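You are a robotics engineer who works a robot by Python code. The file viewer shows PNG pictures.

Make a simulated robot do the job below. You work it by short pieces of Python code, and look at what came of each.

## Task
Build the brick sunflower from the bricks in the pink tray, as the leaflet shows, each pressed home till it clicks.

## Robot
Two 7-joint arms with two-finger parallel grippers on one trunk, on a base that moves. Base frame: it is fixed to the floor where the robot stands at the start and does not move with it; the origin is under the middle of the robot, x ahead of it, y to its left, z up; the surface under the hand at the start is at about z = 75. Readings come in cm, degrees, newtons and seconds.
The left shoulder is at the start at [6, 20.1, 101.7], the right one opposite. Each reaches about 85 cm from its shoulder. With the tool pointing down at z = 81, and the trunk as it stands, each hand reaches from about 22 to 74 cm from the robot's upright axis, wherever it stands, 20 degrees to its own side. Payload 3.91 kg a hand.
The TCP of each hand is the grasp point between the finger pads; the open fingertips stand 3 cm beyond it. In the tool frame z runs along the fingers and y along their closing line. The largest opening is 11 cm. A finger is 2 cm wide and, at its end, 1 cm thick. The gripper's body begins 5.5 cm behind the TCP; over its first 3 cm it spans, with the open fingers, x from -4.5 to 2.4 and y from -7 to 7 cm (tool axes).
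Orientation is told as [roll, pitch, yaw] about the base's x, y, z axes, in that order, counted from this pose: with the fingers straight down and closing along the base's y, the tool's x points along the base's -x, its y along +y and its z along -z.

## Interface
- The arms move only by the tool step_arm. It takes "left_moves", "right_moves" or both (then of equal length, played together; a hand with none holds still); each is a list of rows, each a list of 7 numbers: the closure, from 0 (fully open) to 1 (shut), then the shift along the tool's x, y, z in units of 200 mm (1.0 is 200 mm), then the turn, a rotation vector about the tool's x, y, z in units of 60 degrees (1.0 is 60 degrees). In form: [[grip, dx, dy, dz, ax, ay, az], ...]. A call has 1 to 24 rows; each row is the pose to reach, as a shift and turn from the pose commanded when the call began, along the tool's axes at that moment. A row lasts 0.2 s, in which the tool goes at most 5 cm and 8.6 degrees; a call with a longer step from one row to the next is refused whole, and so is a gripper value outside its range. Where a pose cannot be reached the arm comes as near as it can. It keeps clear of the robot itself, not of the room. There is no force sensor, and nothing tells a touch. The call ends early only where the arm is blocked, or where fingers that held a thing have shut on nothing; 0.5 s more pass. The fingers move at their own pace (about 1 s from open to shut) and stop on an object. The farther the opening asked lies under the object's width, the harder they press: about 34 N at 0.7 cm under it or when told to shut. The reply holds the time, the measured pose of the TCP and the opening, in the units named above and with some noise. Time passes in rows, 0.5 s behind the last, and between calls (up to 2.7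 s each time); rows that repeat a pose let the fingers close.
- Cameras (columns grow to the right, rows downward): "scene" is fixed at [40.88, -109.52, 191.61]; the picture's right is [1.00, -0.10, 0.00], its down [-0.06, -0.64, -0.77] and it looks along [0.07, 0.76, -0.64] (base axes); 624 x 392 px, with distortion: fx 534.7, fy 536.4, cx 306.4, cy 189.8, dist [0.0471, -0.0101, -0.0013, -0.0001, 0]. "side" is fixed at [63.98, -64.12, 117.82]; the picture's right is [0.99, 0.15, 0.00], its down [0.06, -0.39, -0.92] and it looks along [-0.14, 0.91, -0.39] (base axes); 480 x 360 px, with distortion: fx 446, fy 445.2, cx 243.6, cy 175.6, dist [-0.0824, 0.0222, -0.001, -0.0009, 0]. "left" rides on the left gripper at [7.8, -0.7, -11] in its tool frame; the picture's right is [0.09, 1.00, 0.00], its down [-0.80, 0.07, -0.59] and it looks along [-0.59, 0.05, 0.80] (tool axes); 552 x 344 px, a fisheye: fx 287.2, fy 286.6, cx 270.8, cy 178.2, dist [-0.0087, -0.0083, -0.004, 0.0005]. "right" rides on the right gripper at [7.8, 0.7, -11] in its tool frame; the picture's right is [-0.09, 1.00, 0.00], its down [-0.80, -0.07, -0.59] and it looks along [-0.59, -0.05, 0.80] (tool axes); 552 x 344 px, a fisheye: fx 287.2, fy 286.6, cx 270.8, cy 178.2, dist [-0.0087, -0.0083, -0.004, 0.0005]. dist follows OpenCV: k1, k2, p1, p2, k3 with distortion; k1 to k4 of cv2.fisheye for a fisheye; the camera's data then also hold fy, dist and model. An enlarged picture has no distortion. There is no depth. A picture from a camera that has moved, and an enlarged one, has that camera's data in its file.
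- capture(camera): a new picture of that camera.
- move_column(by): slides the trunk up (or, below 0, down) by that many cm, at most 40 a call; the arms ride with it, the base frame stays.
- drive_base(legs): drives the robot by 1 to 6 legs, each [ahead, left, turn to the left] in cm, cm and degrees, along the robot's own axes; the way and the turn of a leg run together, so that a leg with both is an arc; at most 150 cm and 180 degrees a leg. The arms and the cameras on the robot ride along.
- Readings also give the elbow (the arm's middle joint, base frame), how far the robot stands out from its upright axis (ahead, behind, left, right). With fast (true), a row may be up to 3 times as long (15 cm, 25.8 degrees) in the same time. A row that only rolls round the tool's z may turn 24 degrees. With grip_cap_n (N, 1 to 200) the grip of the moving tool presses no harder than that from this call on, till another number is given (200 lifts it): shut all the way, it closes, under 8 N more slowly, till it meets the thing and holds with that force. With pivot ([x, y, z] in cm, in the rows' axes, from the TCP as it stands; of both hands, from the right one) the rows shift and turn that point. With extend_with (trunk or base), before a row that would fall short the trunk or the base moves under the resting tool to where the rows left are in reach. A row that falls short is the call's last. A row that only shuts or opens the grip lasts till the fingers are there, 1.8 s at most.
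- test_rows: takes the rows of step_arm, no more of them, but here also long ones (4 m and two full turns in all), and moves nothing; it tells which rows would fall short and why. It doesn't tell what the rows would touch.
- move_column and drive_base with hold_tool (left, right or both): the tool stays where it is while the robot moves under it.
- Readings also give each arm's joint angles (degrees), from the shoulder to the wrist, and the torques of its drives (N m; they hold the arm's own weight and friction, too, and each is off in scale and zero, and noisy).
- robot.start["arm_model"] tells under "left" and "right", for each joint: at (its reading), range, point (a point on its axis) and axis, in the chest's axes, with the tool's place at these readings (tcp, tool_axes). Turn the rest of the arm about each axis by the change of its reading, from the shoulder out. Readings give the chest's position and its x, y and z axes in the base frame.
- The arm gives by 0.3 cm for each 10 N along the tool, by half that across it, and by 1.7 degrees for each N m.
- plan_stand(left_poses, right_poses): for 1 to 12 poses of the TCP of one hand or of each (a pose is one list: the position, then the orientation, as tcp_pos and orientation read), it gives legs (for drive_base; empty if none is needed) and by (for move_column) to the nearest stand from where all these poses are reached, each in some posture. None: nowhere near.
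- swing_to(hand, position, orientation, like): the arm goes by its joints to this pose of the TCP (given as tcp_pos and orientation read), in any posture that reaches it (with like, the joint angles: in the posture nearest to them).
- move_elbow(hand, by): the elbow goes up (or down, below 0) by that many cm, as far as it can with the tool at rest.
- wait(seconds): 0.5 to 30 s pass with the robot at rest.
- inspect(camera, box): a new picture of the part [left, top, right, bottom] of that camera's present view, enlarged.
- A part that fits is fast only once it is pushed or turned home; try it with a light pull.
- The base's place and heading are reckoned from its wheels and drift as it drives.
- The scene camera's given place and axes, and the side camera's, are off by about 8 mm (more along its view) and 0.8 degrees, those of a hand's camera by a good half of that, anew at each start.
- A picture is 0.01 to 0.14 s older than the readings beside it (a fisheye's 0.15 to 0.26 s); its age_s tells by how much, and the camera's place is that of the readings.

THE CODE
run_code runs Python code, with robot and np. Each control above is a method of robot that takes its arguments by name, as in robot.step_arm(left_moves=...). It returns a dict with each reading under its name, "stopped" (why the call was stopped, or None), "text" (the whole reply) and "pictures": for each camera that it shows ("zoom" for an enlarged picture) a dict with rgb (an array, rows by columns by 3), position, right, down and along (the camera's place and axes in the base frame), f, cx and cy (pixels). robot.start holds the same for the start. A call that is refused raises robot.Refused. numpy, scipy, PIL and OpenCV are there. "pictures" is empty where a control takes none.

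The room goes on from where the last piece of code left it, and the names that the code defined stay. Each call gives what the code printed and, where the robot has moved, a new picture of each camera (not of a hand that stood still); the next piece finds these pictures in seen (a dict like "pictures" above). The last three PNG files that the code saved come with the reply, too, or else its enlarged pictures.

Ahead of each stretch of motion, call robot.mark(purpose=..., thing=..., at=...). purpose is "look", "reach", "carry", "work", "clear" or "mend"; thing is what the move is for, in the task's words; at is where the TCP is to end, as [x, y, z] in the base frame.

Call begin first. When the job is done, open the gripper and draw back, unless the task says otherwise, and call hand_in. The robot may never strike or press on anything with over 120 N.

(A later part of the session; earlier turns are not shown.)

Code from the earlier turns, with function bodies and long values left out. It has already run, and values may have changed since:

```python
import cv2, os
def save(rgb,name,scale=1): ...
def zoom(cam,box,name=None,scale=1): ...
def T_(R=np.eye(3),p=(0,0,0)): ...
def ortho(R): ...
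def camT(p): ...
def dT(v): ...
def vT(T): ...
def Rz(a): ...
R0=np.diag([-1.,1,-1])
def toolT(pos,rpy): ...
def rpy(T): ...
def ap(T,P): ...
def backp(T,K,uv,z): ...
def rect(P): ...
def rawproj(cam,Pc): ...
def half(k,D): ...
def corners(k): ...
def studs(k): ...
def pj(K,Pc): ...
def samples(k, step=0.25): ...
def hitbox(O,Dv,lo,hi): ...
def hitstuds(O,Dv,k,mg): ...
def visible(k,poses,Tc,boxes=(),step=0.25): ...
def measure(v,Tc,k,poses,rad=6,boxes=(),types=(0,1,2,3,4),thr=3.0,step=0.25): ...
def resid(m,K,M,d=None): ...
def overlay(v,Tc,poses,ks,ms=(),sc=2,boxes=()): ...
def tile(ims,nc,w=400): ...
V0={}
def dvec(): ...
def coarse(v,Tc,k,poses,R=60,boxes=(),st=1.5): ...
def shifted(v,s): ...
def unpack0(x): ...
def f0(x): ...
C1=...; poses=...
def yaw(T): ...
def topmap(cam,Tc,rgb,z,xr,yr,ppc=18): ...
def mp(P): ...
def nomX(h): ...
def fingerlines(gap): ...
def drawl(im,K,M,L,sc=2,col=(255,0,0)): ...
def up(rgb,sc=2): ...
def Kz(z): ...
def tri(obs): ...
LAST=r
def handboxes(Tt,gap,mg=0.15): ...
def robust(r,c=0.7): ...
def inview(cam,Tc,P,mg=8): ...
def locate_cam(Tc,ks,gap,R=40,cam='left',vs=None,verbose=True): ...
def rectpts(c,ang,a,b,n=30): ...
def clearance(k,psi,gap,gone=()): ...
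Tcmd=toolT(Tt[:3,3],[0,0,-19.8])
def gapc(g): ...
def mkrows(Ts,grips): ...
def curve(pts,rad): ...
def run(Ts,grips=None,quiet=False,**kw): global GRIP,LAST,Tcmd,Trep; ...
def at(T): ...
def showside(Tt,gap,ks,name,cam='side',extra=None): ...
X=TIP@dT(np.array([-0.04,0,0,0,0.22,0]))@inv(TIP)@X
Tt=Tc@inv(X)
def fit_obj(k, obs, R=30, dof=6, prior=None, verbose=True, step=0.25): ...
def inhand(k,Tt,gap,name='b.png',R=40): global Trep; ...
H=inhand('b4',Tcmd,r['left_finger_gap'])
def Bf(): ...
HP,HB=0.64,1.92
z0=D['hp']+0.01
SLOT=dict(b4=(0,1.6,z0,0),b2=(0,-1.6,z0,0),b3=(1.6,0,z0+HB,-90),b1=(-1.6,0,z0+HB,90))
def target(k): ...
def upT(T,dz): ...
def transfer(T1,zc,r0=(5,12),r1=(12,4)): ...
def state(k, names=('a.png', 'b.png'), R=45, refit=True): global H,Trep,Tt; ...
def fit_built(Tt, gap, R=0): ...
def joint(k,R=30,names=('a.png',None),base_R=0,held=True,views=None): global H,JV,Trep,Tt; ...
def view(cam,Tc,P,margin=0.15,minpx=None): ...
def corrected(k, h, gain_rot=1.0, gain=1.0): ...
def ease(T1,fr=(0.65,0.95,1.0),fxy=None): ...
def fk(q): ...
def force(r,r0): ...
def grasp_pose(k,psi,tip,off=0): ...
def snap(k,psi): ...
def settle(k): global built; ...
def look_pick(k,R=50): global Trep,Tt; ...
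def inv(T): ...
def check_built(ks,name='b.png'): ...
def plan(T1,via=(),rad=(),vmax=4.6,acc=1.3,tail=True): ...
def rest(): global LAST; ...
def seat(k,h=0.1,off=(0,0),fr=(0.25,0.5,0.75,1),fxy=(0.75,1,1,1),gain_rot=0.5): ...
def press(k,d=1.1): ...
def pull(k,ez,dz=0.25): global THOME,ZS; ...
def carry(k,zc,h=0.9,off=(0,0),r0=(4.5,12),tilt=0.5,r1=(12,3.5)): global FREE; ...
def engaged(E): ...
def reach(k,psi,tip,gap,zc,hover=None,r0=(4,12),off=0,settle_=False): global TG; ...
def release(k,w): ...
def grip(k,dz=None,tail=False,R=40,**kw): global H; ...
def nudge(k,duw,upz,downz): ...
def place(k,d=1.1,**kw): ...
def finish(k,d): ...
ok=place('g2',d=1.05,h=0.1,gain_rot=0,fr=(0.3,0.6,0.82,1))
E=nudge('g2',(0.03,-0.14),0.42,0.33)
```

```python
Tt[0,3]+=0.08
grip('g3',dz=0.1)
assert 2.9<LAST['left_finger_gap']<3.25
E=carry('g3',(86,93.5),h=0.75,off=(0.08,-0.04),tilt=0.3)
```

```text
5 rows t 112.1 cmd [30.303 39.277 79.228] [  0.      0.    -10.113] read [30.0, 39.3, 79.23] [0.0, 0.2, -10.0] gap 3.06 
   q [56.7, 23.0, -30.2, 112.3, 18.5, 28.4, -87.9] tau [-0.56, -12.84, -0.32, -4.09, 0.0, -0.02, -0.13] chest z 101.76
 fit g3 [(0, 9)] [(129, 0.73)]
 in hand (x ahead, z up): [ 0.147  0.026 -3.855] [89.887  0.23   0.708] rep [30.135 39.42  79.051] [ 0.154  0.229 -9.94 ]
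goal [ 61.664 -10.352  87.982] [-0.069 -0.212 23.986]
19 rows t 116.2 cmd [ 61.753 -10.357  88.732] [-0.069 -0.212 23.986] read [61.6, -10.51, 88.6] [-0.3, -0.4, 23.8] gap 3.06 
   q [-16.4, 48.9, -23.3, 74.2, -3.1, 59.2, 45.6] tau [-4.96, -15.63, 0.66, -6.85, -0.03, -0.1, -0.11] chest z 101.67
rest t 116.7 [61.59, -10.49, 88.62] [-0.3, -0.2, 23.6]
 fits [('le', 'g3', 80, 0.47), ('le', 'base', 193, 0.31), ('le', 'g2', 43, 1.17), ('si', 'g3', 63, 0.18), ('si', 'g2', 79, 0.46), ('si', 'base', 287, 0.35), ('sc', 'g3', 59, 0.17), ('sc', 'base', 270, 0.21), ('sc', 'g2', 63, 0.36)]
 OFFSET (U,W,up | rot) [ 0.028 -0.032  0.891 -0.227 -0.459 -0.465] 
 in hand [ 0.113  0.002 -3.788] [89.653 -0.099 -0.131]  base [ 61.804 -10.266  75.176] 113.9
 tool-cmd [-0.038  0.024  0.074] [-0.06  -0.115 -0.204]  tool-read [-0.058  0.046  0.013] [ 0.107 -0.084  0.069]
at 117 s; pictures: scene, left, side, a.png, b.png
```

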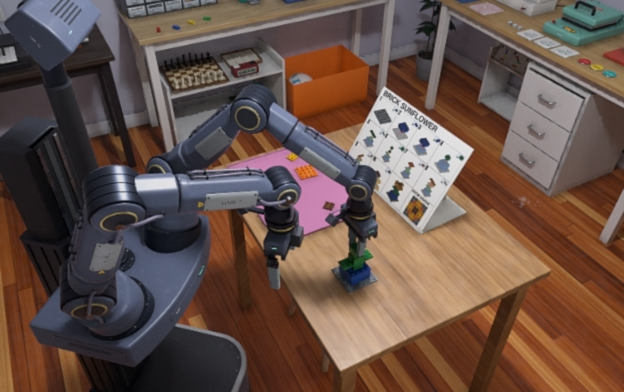

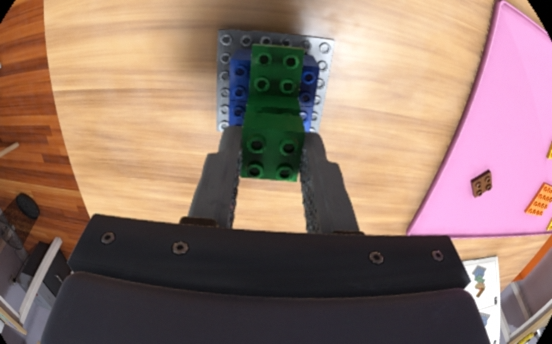

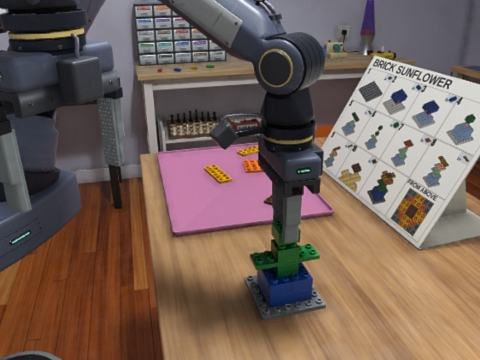

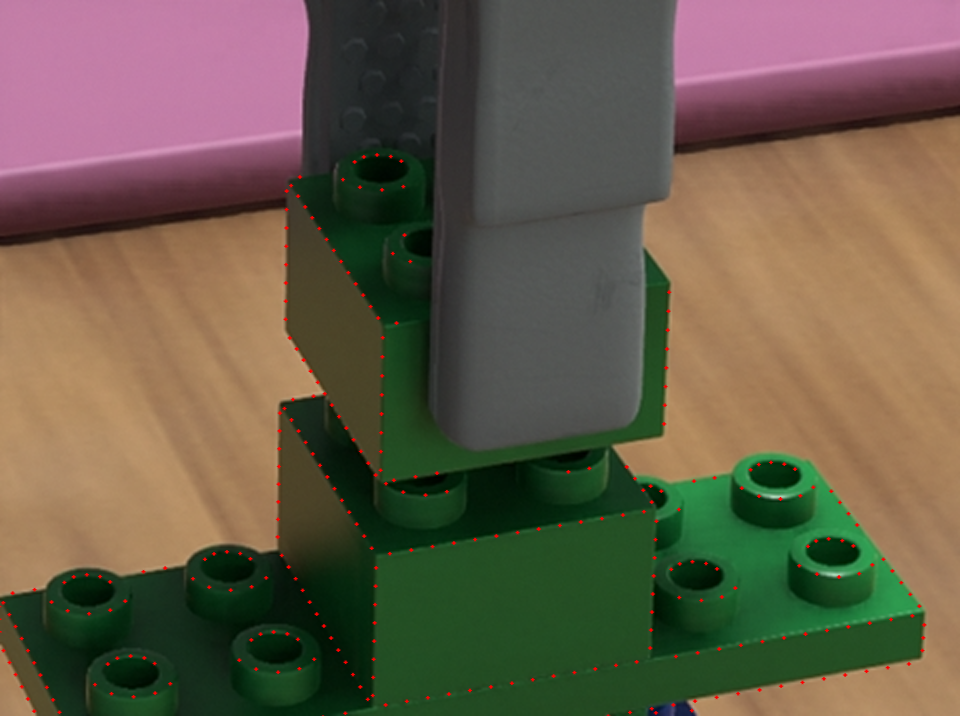

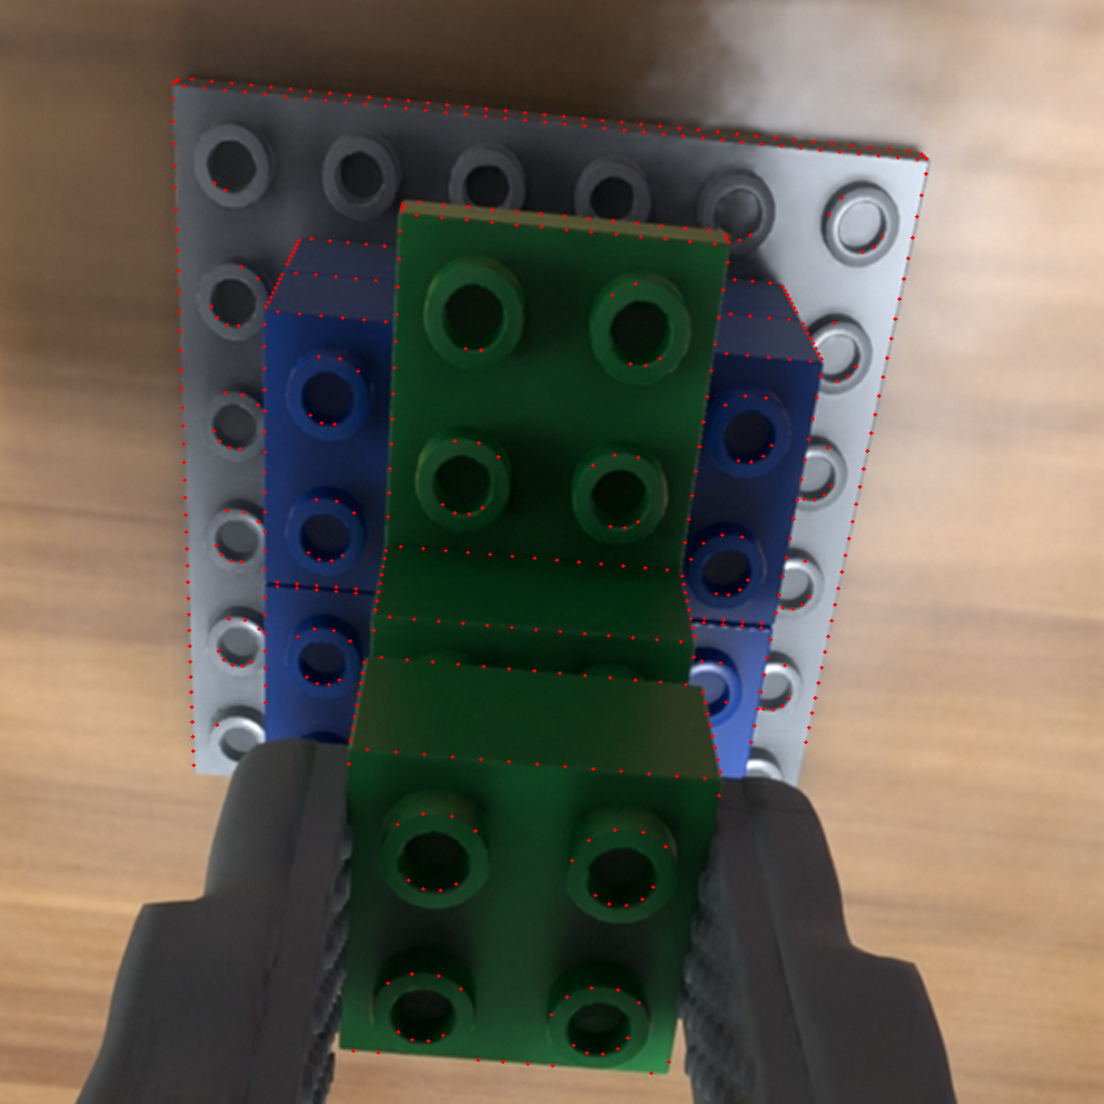

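```python
def drift():
    e=(Tt[:3,3]-Tcmd[:3,3])[:2];d=np.array([-0.08,0.02])+0.4*(e-np.array([-0.036,-0.015]))-e
    o=-Bf()[:2,:2].T@d;print('allowance',o);return o
ok=place('g3',d=1.1,h=0.15,off=drift(),gain_rot=0,fr=(0.3,0.58,0.8,1));print(ok)
```

```text
allowance [ 0.035 -0.028]
4 rows t 117.8 cmd [ 61.758 -10.35   87.991] [-0.069 -0.212 23.986] read [61.51, -10.38, 88.0] [-0.4, -0.3, 23.8] gap 3.06 
   q [-16.2, 49.3, -23.3, 74.6, -3.1, 58.2, 45.6] tau [-4.95, -13.78, 0.65, -4.84, 0.02, 0.34, 0.0] chest z 101.68
rest t 118.3 [61.49, -10.38, 88.0] [-0.3, -0.4, 23.8]
force [-1.486 -0.633 -4.441]
 fits [('le', 'g3', 83, 0.5), ('le', 'base', 194, 0.33), ('le', 'g2', 42, 0.86), ('si', 'g3', 65, 0.13), ('si', 'g2', 70, 0.34), ('si', 'base', 284, 0.37), ('sc', 'g3', 59, 0.19), ('sc', 'base', 269, 0.24), ('sc', 'g2', 52, 0.29)]
 OFFSET (U,W,up | rot) [-0.023 -0.031  0.339 -0.338 -0.518 -0.157] 
 in hand [ 0.112  0.001 -3.785] [89.62  -0.077  0.002]  base [ 61.825 -10.253  75.176] 113.58
 tool-cmd [-0.082  0.016  0.259] [-0.194 -0.305 -0.185]  tool-read [-0.066  0.028 -0.05 ] [ 0.044 -0.082  0.012]
4 rows t 119.2 cmd [ 61.758 -10.35   86.891] [-0.069 -0.212 23.986] read [61.6, -10.31, 87.76] [-0.4, -0.3, 23.8] gap 3.06 
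   q [-15.9, 49.9, -23.2, 74.3, -3.0, 58.0, 45.5] tau [-2.18, -6.65, 0.8, -2.85, 0.15, -0.97, -0.07] chest z 101.69
force [  3.944  -1.029 -21.105]
 fits [('le', 'g3', 84, 0.69), ('le', 'base', 192, 0.35), ('le', 'g2', 26, 0.94), ('si', 'g3', 64, 0.2), ('si', 'g2', 49, 0.22), ('si', 'base', 289, 0.29), ('sc', 'g3', 57, 0.2), ('sc', 'base', 267, 0.18), ('sc', 'g2', 37, 0.32)]
 OFFSET (U,W,up | rot) [-0.013 -0.03   0.029 -0.241 -0.668 -0.096] 
 in hand [ 0.118  0.004 -3.787] [89.664 -0.007 -0.258]  base [ 61.83  -10.26   75.175] 113.58
 tool-cmd [-0.065  0.009  1.051] [-0.168 -0.196 -0.163]  tool-read [-0.125 -0.048  0.045] [ 0.054 -0.089  0.008]
rest t 120.6 [61.65, -10.52, 88.3] [-0.2, -0.3, 23.7]
force [ 0.097 -0.026  0.444]
 fits [('le', 'g3', 85, 0.69), ('le', 'base', 194, 0.41), ('le', 'g2', 29, 0.74), ('si', 'g3', 65, 0.17), ('si', 'g2', 42, 0.19), ('si', 'base', 294, 0.29), ('sc', 'g3', 57, 0.26), ('sc', 'base', 269, 0.2), ('sc', 'g2', 38, 0.44)]
 OFFSET (U,W,up | rot) [-0.011 -0.037  0.031 -0.158 -0.535 -0.07 ] 
 in hand [ 0.116  0.004 -3.783] [89.706  0.01  -0.18 ]  base [ 61.862 -10.237  75.516] 113.53
 tool-cmd [-0.021  0.025  0.108] [-0.101 -0.142 -0.231]  tool-read [-0.116  0.156 -0.113] [ 0.048 -0.058  0.009]
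 base plate lifted by 0.34
True
at 121 s; pictures: scene, left, side, b.png, a.png
```

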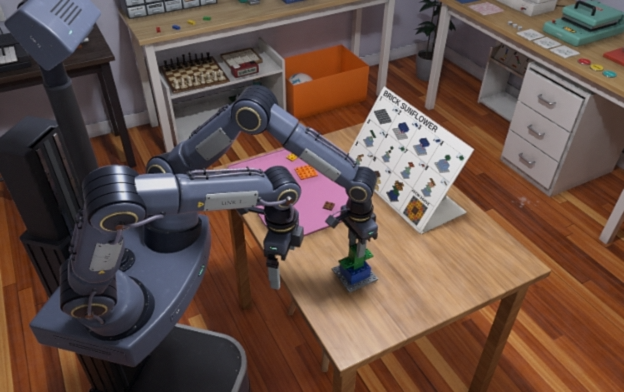

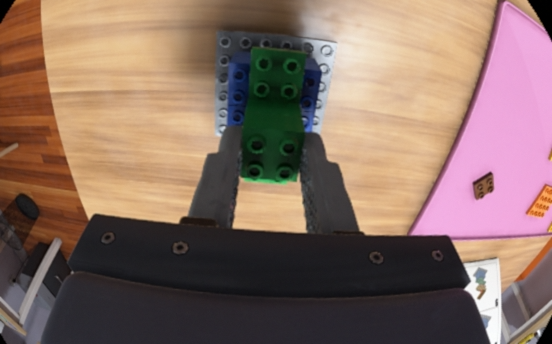

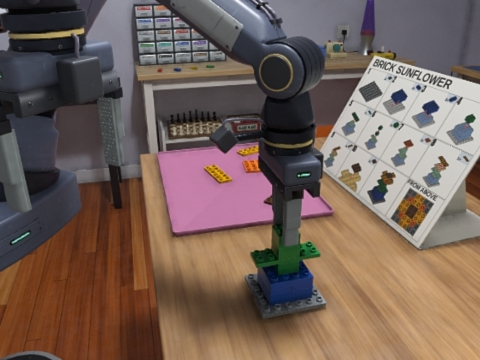

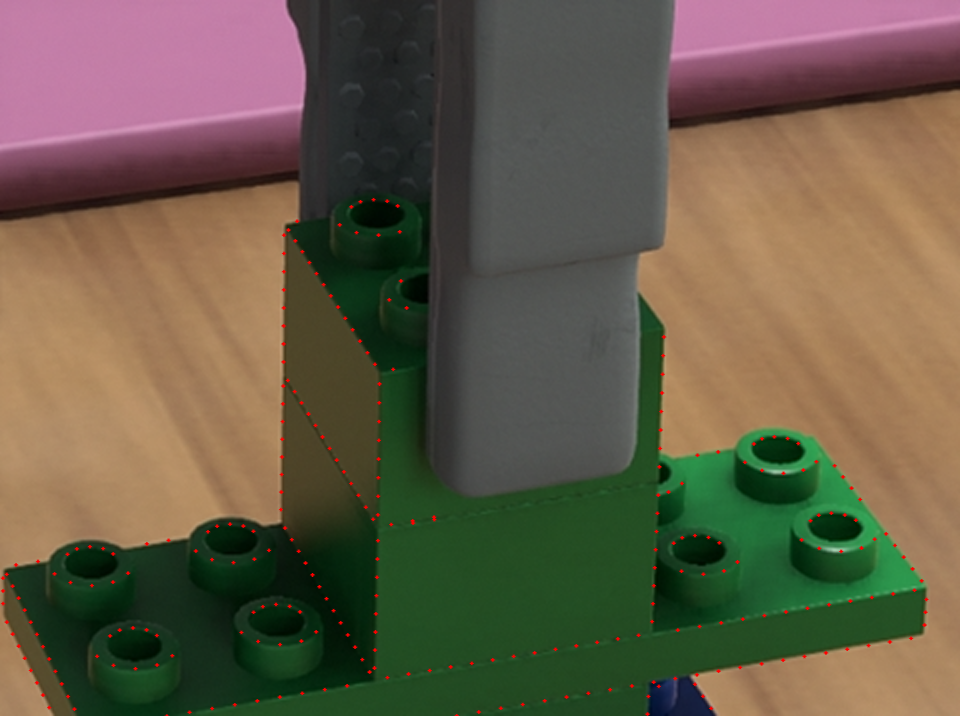

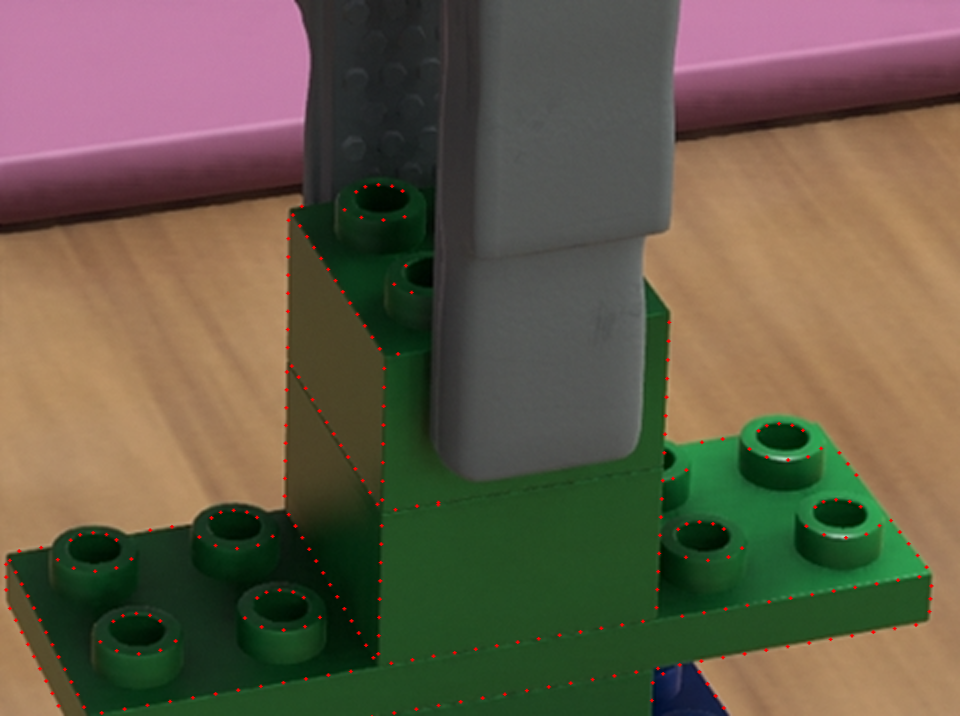

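```python
def seam(ks,name,gam=0.6,cam='side',minpx=(48,36)):
    v=view(cam,C1[cam],np.concatenate([ap(poses[j],corners(j)) for j in ks]),margin=0.0,minpx=minpx)
    save(255*(v['rgb']/255.)**gam,name,2.5);print(v['K']);return v
v=seam(['g1','g2','g3'],'a.png')
v=view('left',Tt@X,np.concatenate([ap(poses[j],corners(j)) for j in['g2','g3']]),margin=0.1,minpx=(60,60));save(255*(v['rgb']/255.)**.6,'b.png',2)
```

```text
(2819.5, -23.5, -275.4)
at 121 s; pictures: a.png, b.png
```

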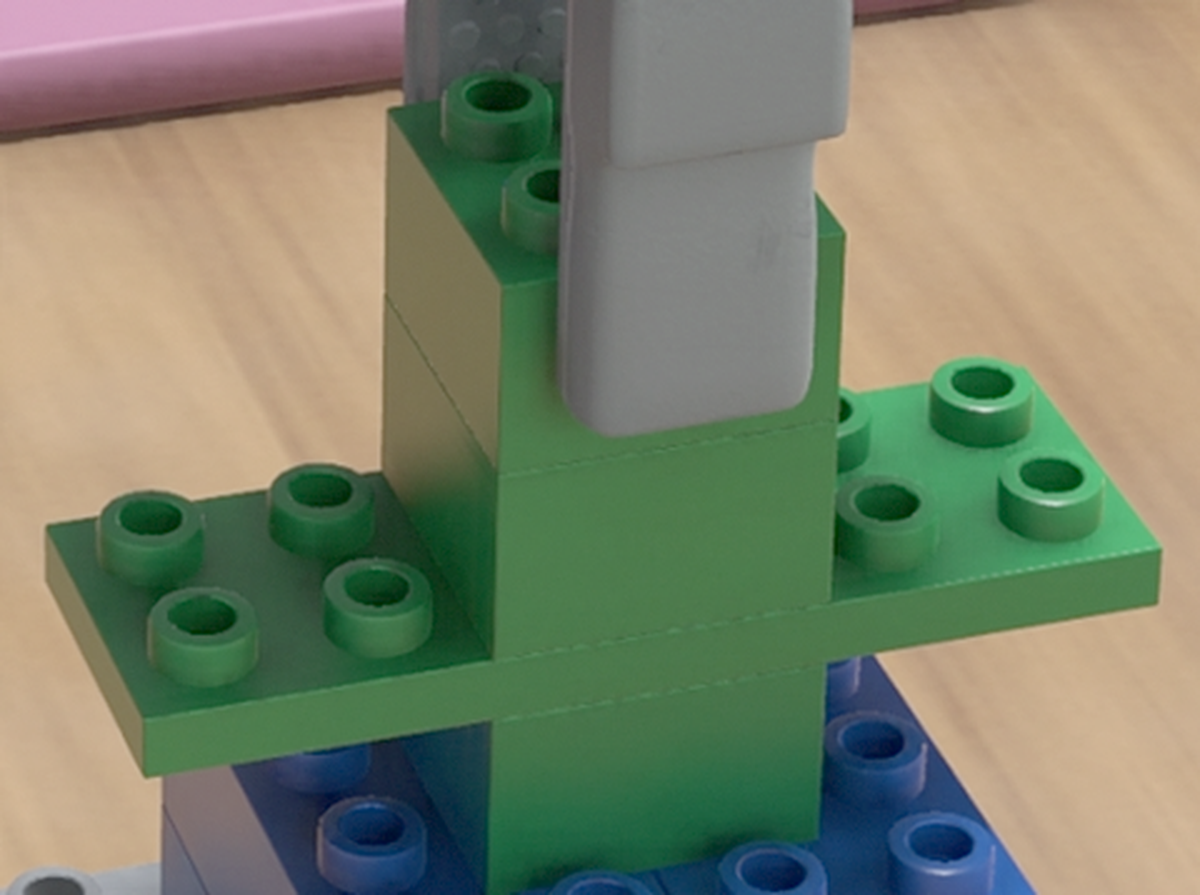

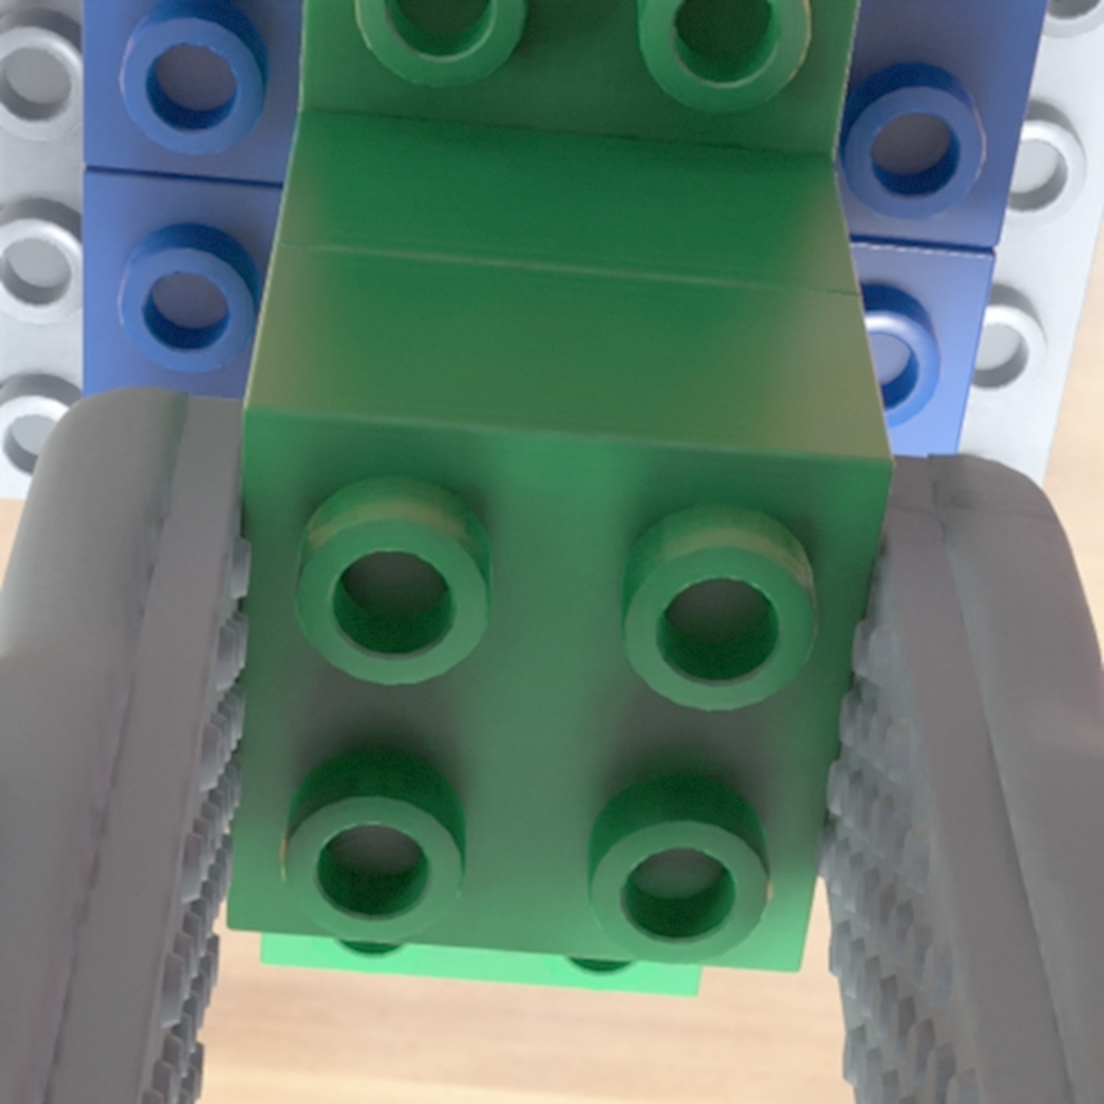

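```python
release('g3',4.8)
reach('o',17.3,0.1,8.0,(94.5,85),settle_=True)
fit_built(Tt,8,R=10);settle('g3');check_built(['g2','g3'])
```

```text
17 rows t 125.4 cmd [52.06  37.118 80.65 ] [ 0.     0.    17.255] read [51.88, 37.23, 80.57] [-0.2, 0.0, 17.5] gap 8.01 
   q [41.3, 36.3, -22.7, 82.6, 4.0, 46.0, -22.9] tau [-3.08, -16.9, 0.04, -5.6, -0.15, -0.13, -0.01] chest z 101.76
rest t 125.9 [51.89, 37.22, 80.6] [-0.2, -0.1, 17.5]
cam fit {'o': ((1, 3), 260, 0.34), 'y2': ((2, 2), 207, 0.3)}
 tool-cmd [-0.003  0.04   0.062] [-0.055 -0.345  0.331]  tool-rep [-0.034 -0.037 -0.084] [ 0.097 -0.219 -0.095]
 base plate [ 61.852 -10.272] 113.98 moved [-0.01  -0.035] [0.21, 0.22]
g2 against its place [-0.049  0.009  0.011 -0.317 -0.258  0.039]
g3 against its place [-0.034  0.008  0.011 -0.168 -0.08  -0.026]
at 126 s; pictures: scene, left, side, a.png, b.png
```

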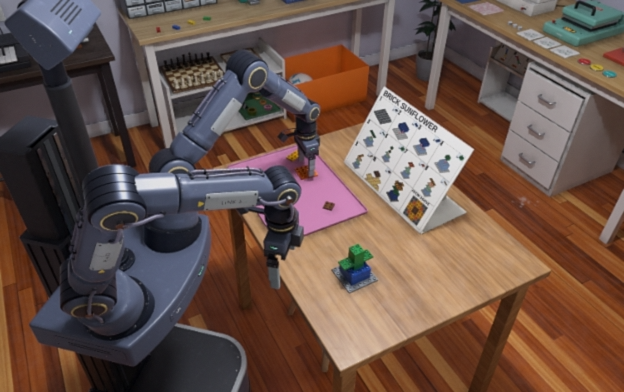

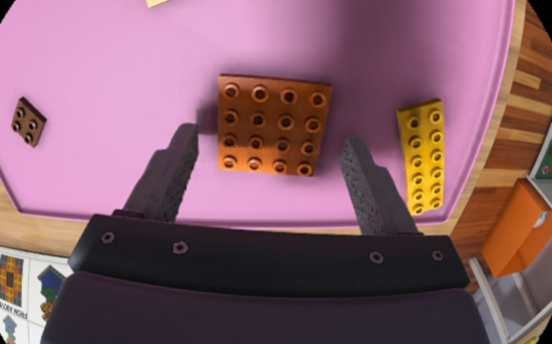

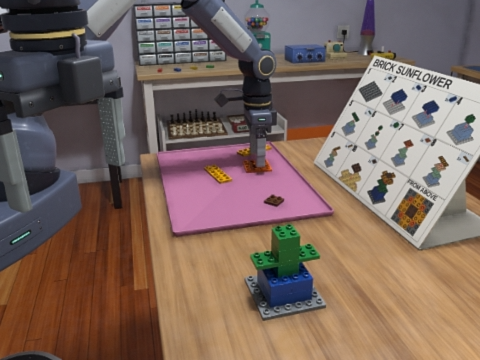

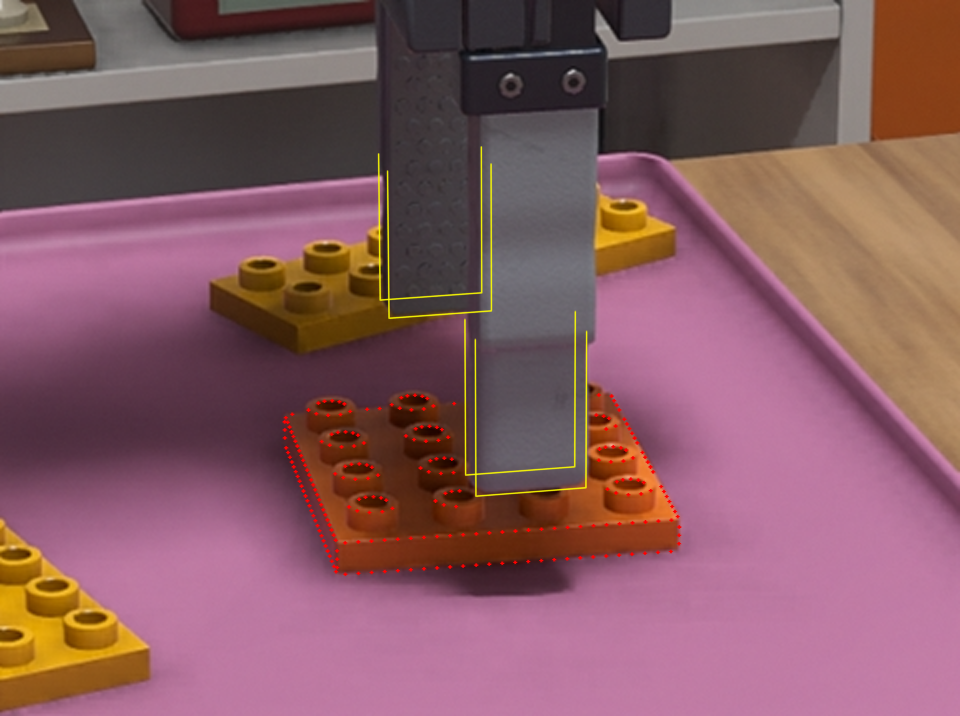

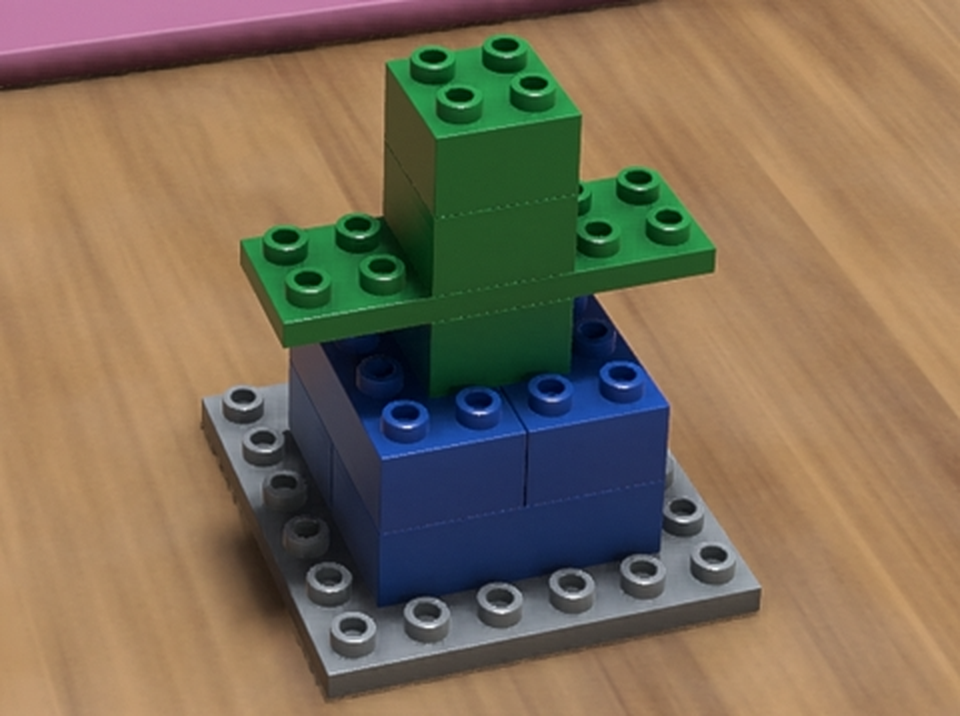

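```python
SLOT.update(g2=(-0.005,-0.02,z0+3*HB+HP+0.01,90),g3=(-0.01,-0.03,z0+4*HB+HP+0.015,90),o=(-0.01,-0.03,z0+5*HB+HP+0.015,90))
TG=toolT(TG[:3,3],[0,0.1,17.1])
grip('o',tail=True)
assert 6.1<LAST['left_finger_gap']<6.45
Hh=T_(R0)@H;assert Hh[2,3]>-3.3
E=carry('o',(86,94.5),h=0.75,off=(0.07,-0.04),tilt=0.4)
```

```text
5 rows t 127.9 cmd [52.063 37.078 78.616] [ 0.   0.1 17.1] read [51.65, 37.28, 78.49] [-0.2, 0.1, 17.0] gap 6.26 
   q [42.5, 38.7, -21.9, 82.3, 4.5, 44.1, -23.8] tau [-2.86, -16.65, 0.1, -5.27, -0.06, 0.0, -0.08] chest z 101.76
 fit o [(1, 2)] [(343, 0.33)]
 in hand (x ahead, z up): [ 0.039  0.023 -3.109] [90.218  0.259  0.218] rep [51.735 37.142 78.563] [-0.233  0.176 17.198]
goal [ 61.822 -10.338  89.172] [-0.104 -0.087 23.76 ]
17 rows t 131.5 cmd [ 61.902 -10.346  89.922] [-0.104 -0.087 23.76 ] read [61.56, -10.32, 89.95] [0.0, -0.1, 23.5] gap 6.26 
   q [-15.9, 47.8, -21.9, 73.1, -4.6, 61.3, 46.3] tau [-5.39, -16.1, 0.68, -6.9, -0.12, -0.12, -0.05] chest z 101.63
rest t 132.0 [61.56, -10.31, 89.99] [0.0, -0.1, 23.5]
 fits [('le', 'o', 244, 0.37), ('le', 'base', 134, 0.36), ('si', 'o', 173, 0.44), ('si', 'g3', 29, 0.52), ('si', 'base', 286, 0.37), ('sc', 'o', 180, 0.33), ('sc', 'base', 279, 0.29), ('sc', 'g3', 12, 0.84)]
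 OFFSET (U,W,up | rot) [ 0.046  0.036  0.919  0.029 -0.257 -0.288] 
 in hand [ 0.051  0.02  -3.122] [90.125  0.119 -0.053]  base [ 61.852 -10.282  75.176] 113.95
 tool-cmd [-0.07   0.046  0.182] [ 0.014 -0.117 -0.228]  tool-read [ 0.007  0.005 -0.05 ] [-0.048 -0.083 -0.013]
at 132 s; pictures: scene, left, side, a.png, b.png
```

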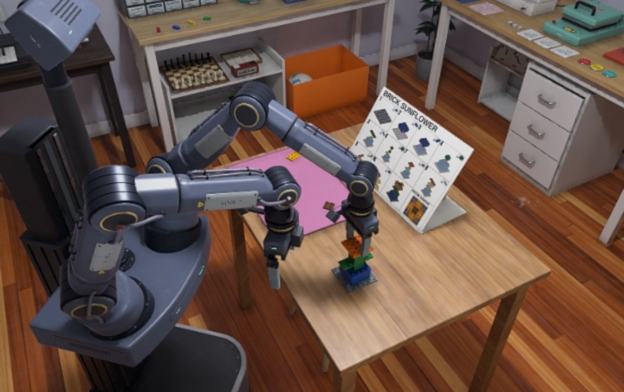

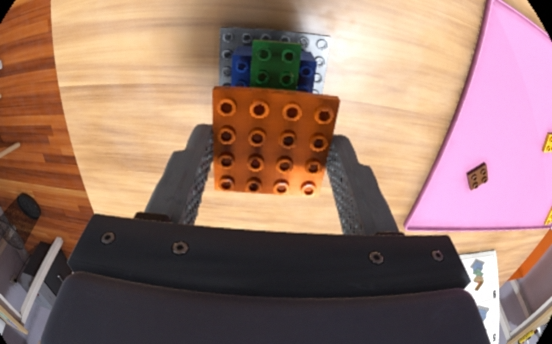

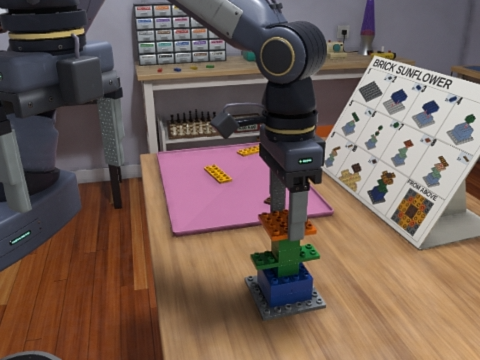

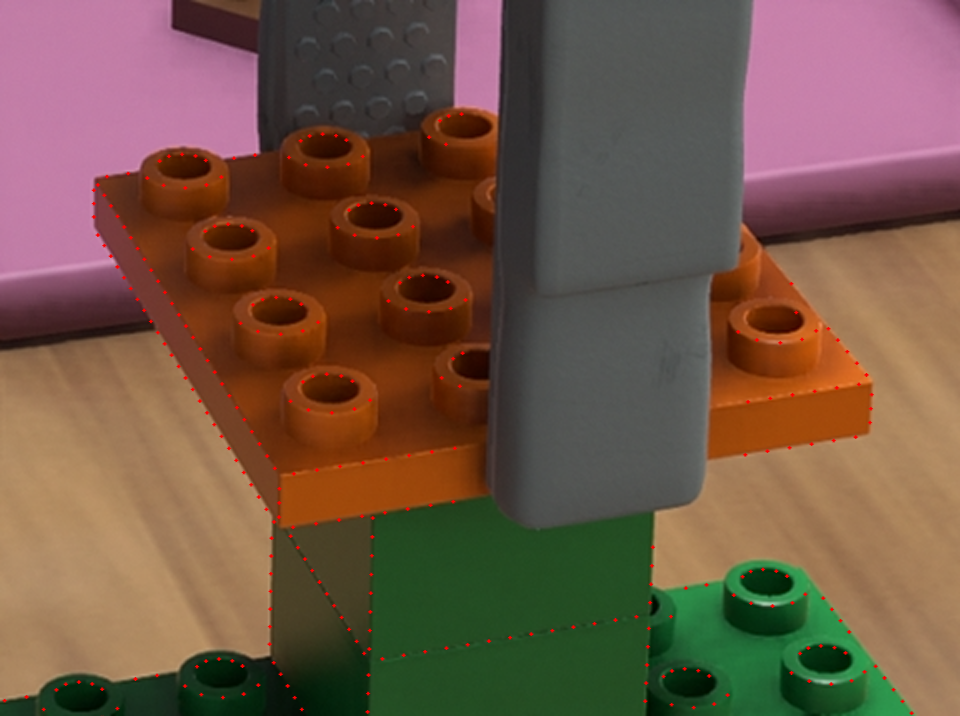

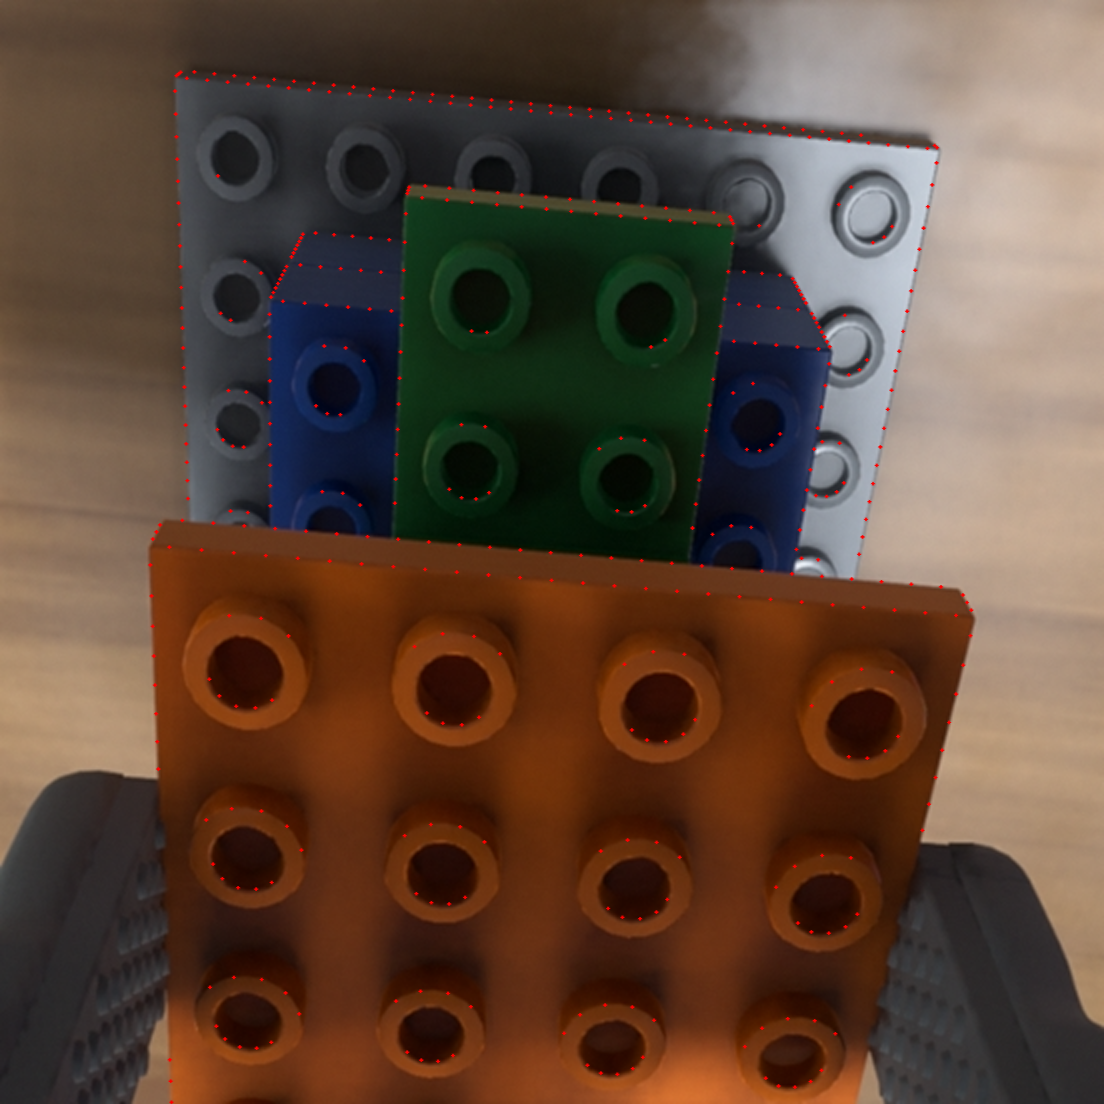

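```python
ok=place('o',d=1.05,h=0.17,off=drift(),gain_rot=0,fr=(0.3,0.58,0.8,1));print(ok)
```

```text
allowance [ 0.022 -0.008]
4 rows t 133.1 cmd [ 61.898 -10.396  89.173] [-0.104 -0.087 23.76 ] read [61.53, -10.31, 89.26] [-0.1, -0.1, 23.5] gap 6.26 
   q [-15.6, 48.3, -21.8, 73.3, -4.6, 60.5, 46.2] tau [-4.3, -13.6, 0.86, -5.8, 0.08, -0.18, -0.06] chest z 101.64
rest t 133.6 [61.53, -10.31, 89.26] [-0.1, -0.1, 23.5]
force [ 0.189 -0.438 -4.557]
 fits [('le', 'o', 245, 0.36), ('le', 'base', 129, 0.38), ('si', 'o', 177, 0.49), ('si', 'g3', 22, 0.63), ('si', 'base', 287, 0.34), ('sc', 'o', 174, 0.26), ('sc', 'base', 273, 0.22)]
 OFFSET (U,W,up | rot) [ 0.006  0.024  0.293  0.07  -0.333  0.154] 
 in hand [ 0.05   0.02  -3.123] [90.117  0.157 -0.062]  base [ 61.878 -10.278  75.175] 113.52
 tool-cmd [-0.074  0.072  0.305] [ 0.016 -0.184 -0.207]  tool-read [ 0.009 -0.036 -0.027] [-0.03  -0.076  0.003]
4 rows t 134.5 cmd [ 61.898 -10.396  88.123] [-0.104 -0.087 23.76 ] read [61.63, -10.35, 89.08] [-0.1, -0.2, 23.5] gap 6.26 
   q [-15.4, 48.8, -21.8, 73.3, -4.5, 60.0, 46.2] tau [-3.28, -6.82, 0.93, -1.12, 0.31, -0.46, 0.02] chest z 101.73
force [  1.09   -1.819 -21.584]
 fits [('le', 'o', 245, 0.34), ('le', 'base', 129, 0.37), ('si', 'o', 173, 0.45), ('si', 'g3', 12, 0.34), ('si', 'base', 286, 0.32), ('sc', 'o', 174, 0.28), ('sc', 'base', 272, 0.24)]
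 OFFSET (U,W,up | rot) [ 0.002  0.018 -0.037  0.006 -0.336  0.153] 
 in hand [ 0.047  0.02  -3.119] [90.112  0.095  0.001]  base [ 61.884 -10.279  75.175] 113.54
 tool-cmd [-0.071  0.063  1.02 ] [ 0.014 -0.249 -0.181]  tool-read [-0.068 -0.039 -0.081] [ 0.015 -0.051  0.029]
rest t 136.0 [61.59, -10.43, 89.31] [0.0, -0.1, 23.5]
force [-0.057 -0.095  0.821]
 fits [('le', 'o', 244, 0.39), ('le', 'base', 125, 0.37), ('si', 'o', 180, 0.46), ('si', 'g3', 13, 0.9), ('si', 'base', 294, 0.34), ('sc', 'o', 176, 0.27), ('sc', 'base', 270, 0.23)]
 OFFSET (U,W,up | rot) [ 0.008 -0.    -0.009  0.111 -0.288  0.174] 
 in hand [ 0.05   0.019 -3.122] [90.107  0.069 -0.004]  base [ 61.747 -10.26   75.43 ] 113.5
 tool-cmd [-0.192  0.062  0.056] [ 0.146 -0.197 -0.193]  tool-read [-0.102  0.034 -0.09 ] [-0.02  -0.17  -0.022]
 base plate lifted by 0.254
True
at 136 s; pictures: scene, left, side, b.png, a.png
```

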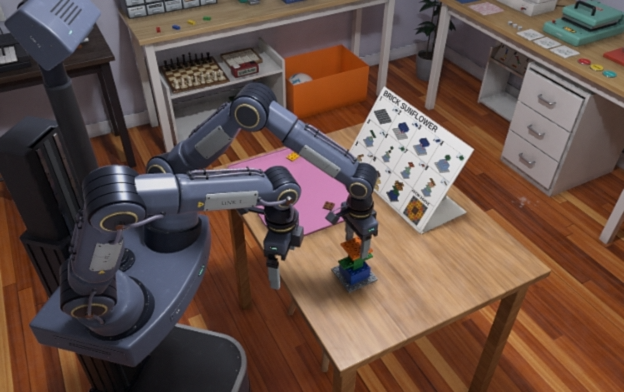

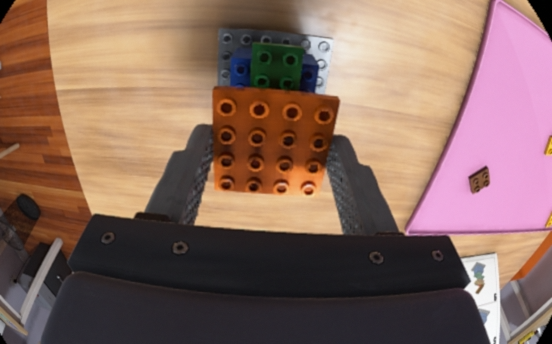

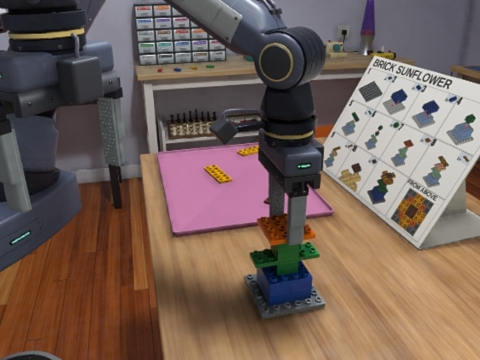

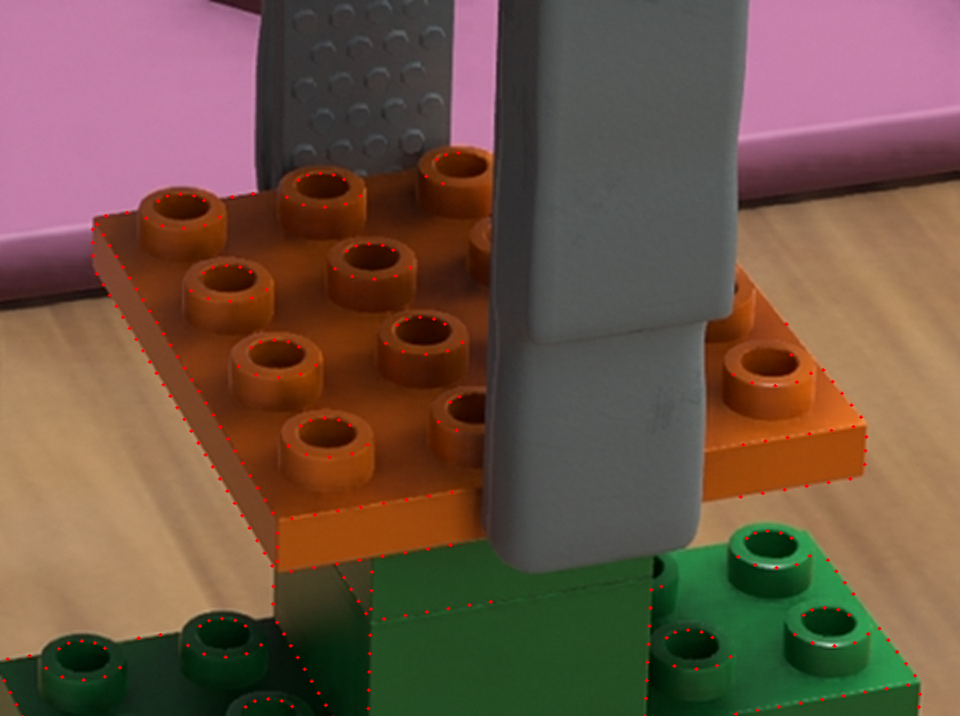

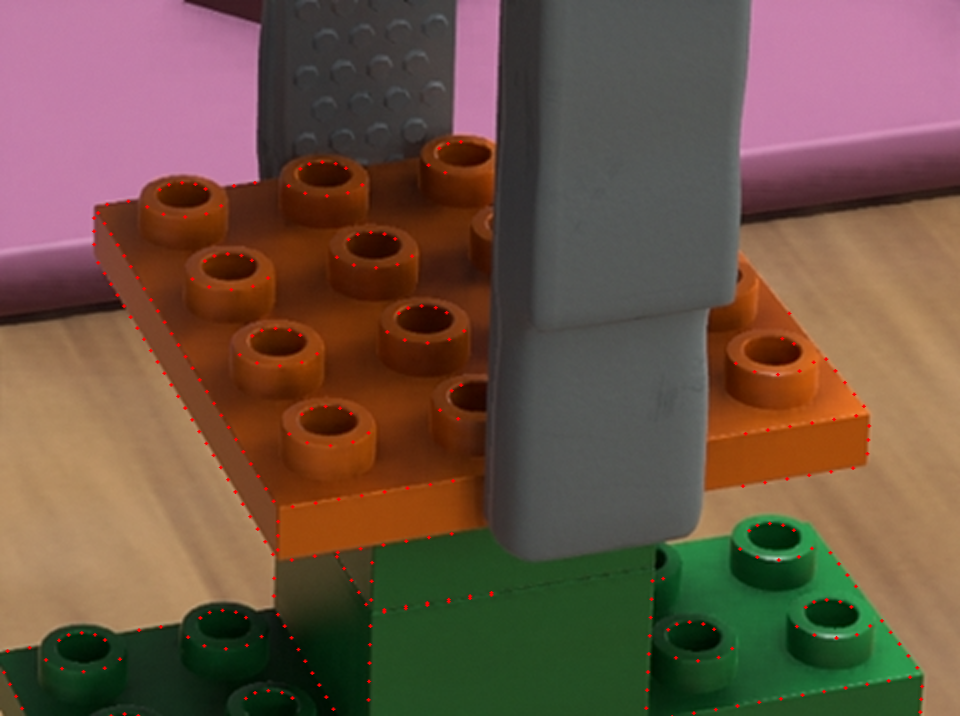

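```python
def rectify(v,Tc,Tp,xr,yr,z,ppc=110):
    xs=np.arange(xr[0],xr[1],1/ppc);ys=np.arange(yr[1],yr[0],-1/ppc);Xg,Yg=np.meshgrid(xs,ys)
    uv=pj(v['K'],ap(inv(Tc)@Tp,np.c_[Xg.ravel(),Yg.ravel(),np.full(Xg.size,z)])).astype(np.float32).reshape(*Xg.shape,2)
    im=cv2.remap(np.ascontiguousarray(v['rgb']),uv[...,0],uv[...,1],cv2.INTER_CUBIC)
    m=lambda x,y:(int(round((x-xr[0])*ppc)),int(round((yr[1]-y)*ppc)))
    for x in range(int(xr[0]),int(xr[1])+1): cv2.line(im,m(x,yr[0]),m(x,yr[1]),(255,255,255),1);cv2.putText(im,str(x),m(x,yr[0]+.05),0,.6,(0,0,0),2)
    for y in range(int(yr[0]),int(yr[1])+1): cv2.line(im,m(xr[0],y),m(xr[1],y),(255,255,255),1);cv2.putText(im,str(y),m(xr[0],y),0,.6,(0,0,0),2)
    cv2.rectangle(im,m(4.98,1.5),m(5.98,-0.5),(255,0,0),2);cv2.rectangle(im,m(0,1.58),m(4.78,-1.58),(0,0,255),1)
    return im
vsd=view('side',C1['side'],ap(poses['y2'],np.array([[3,-3,0],[9,4,0],[9,-3,0],[3,4,0.]])),margin=0)
ims=[rectify(v,Tc,poses['y2'],(3,9),(-2,4),z) for z in(0.6,0.0) for v,Tc in[(V0['left','y2'],C1['left']),(V0['right','y2'],C1['right']),(vsd,C1['side'])]]
save(tile(ims,3,520),'a.png');save(V0['left','y2']['rgb'],'b.png',2)
```

```text
at 136 s; pictures: a.png, b.png
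```

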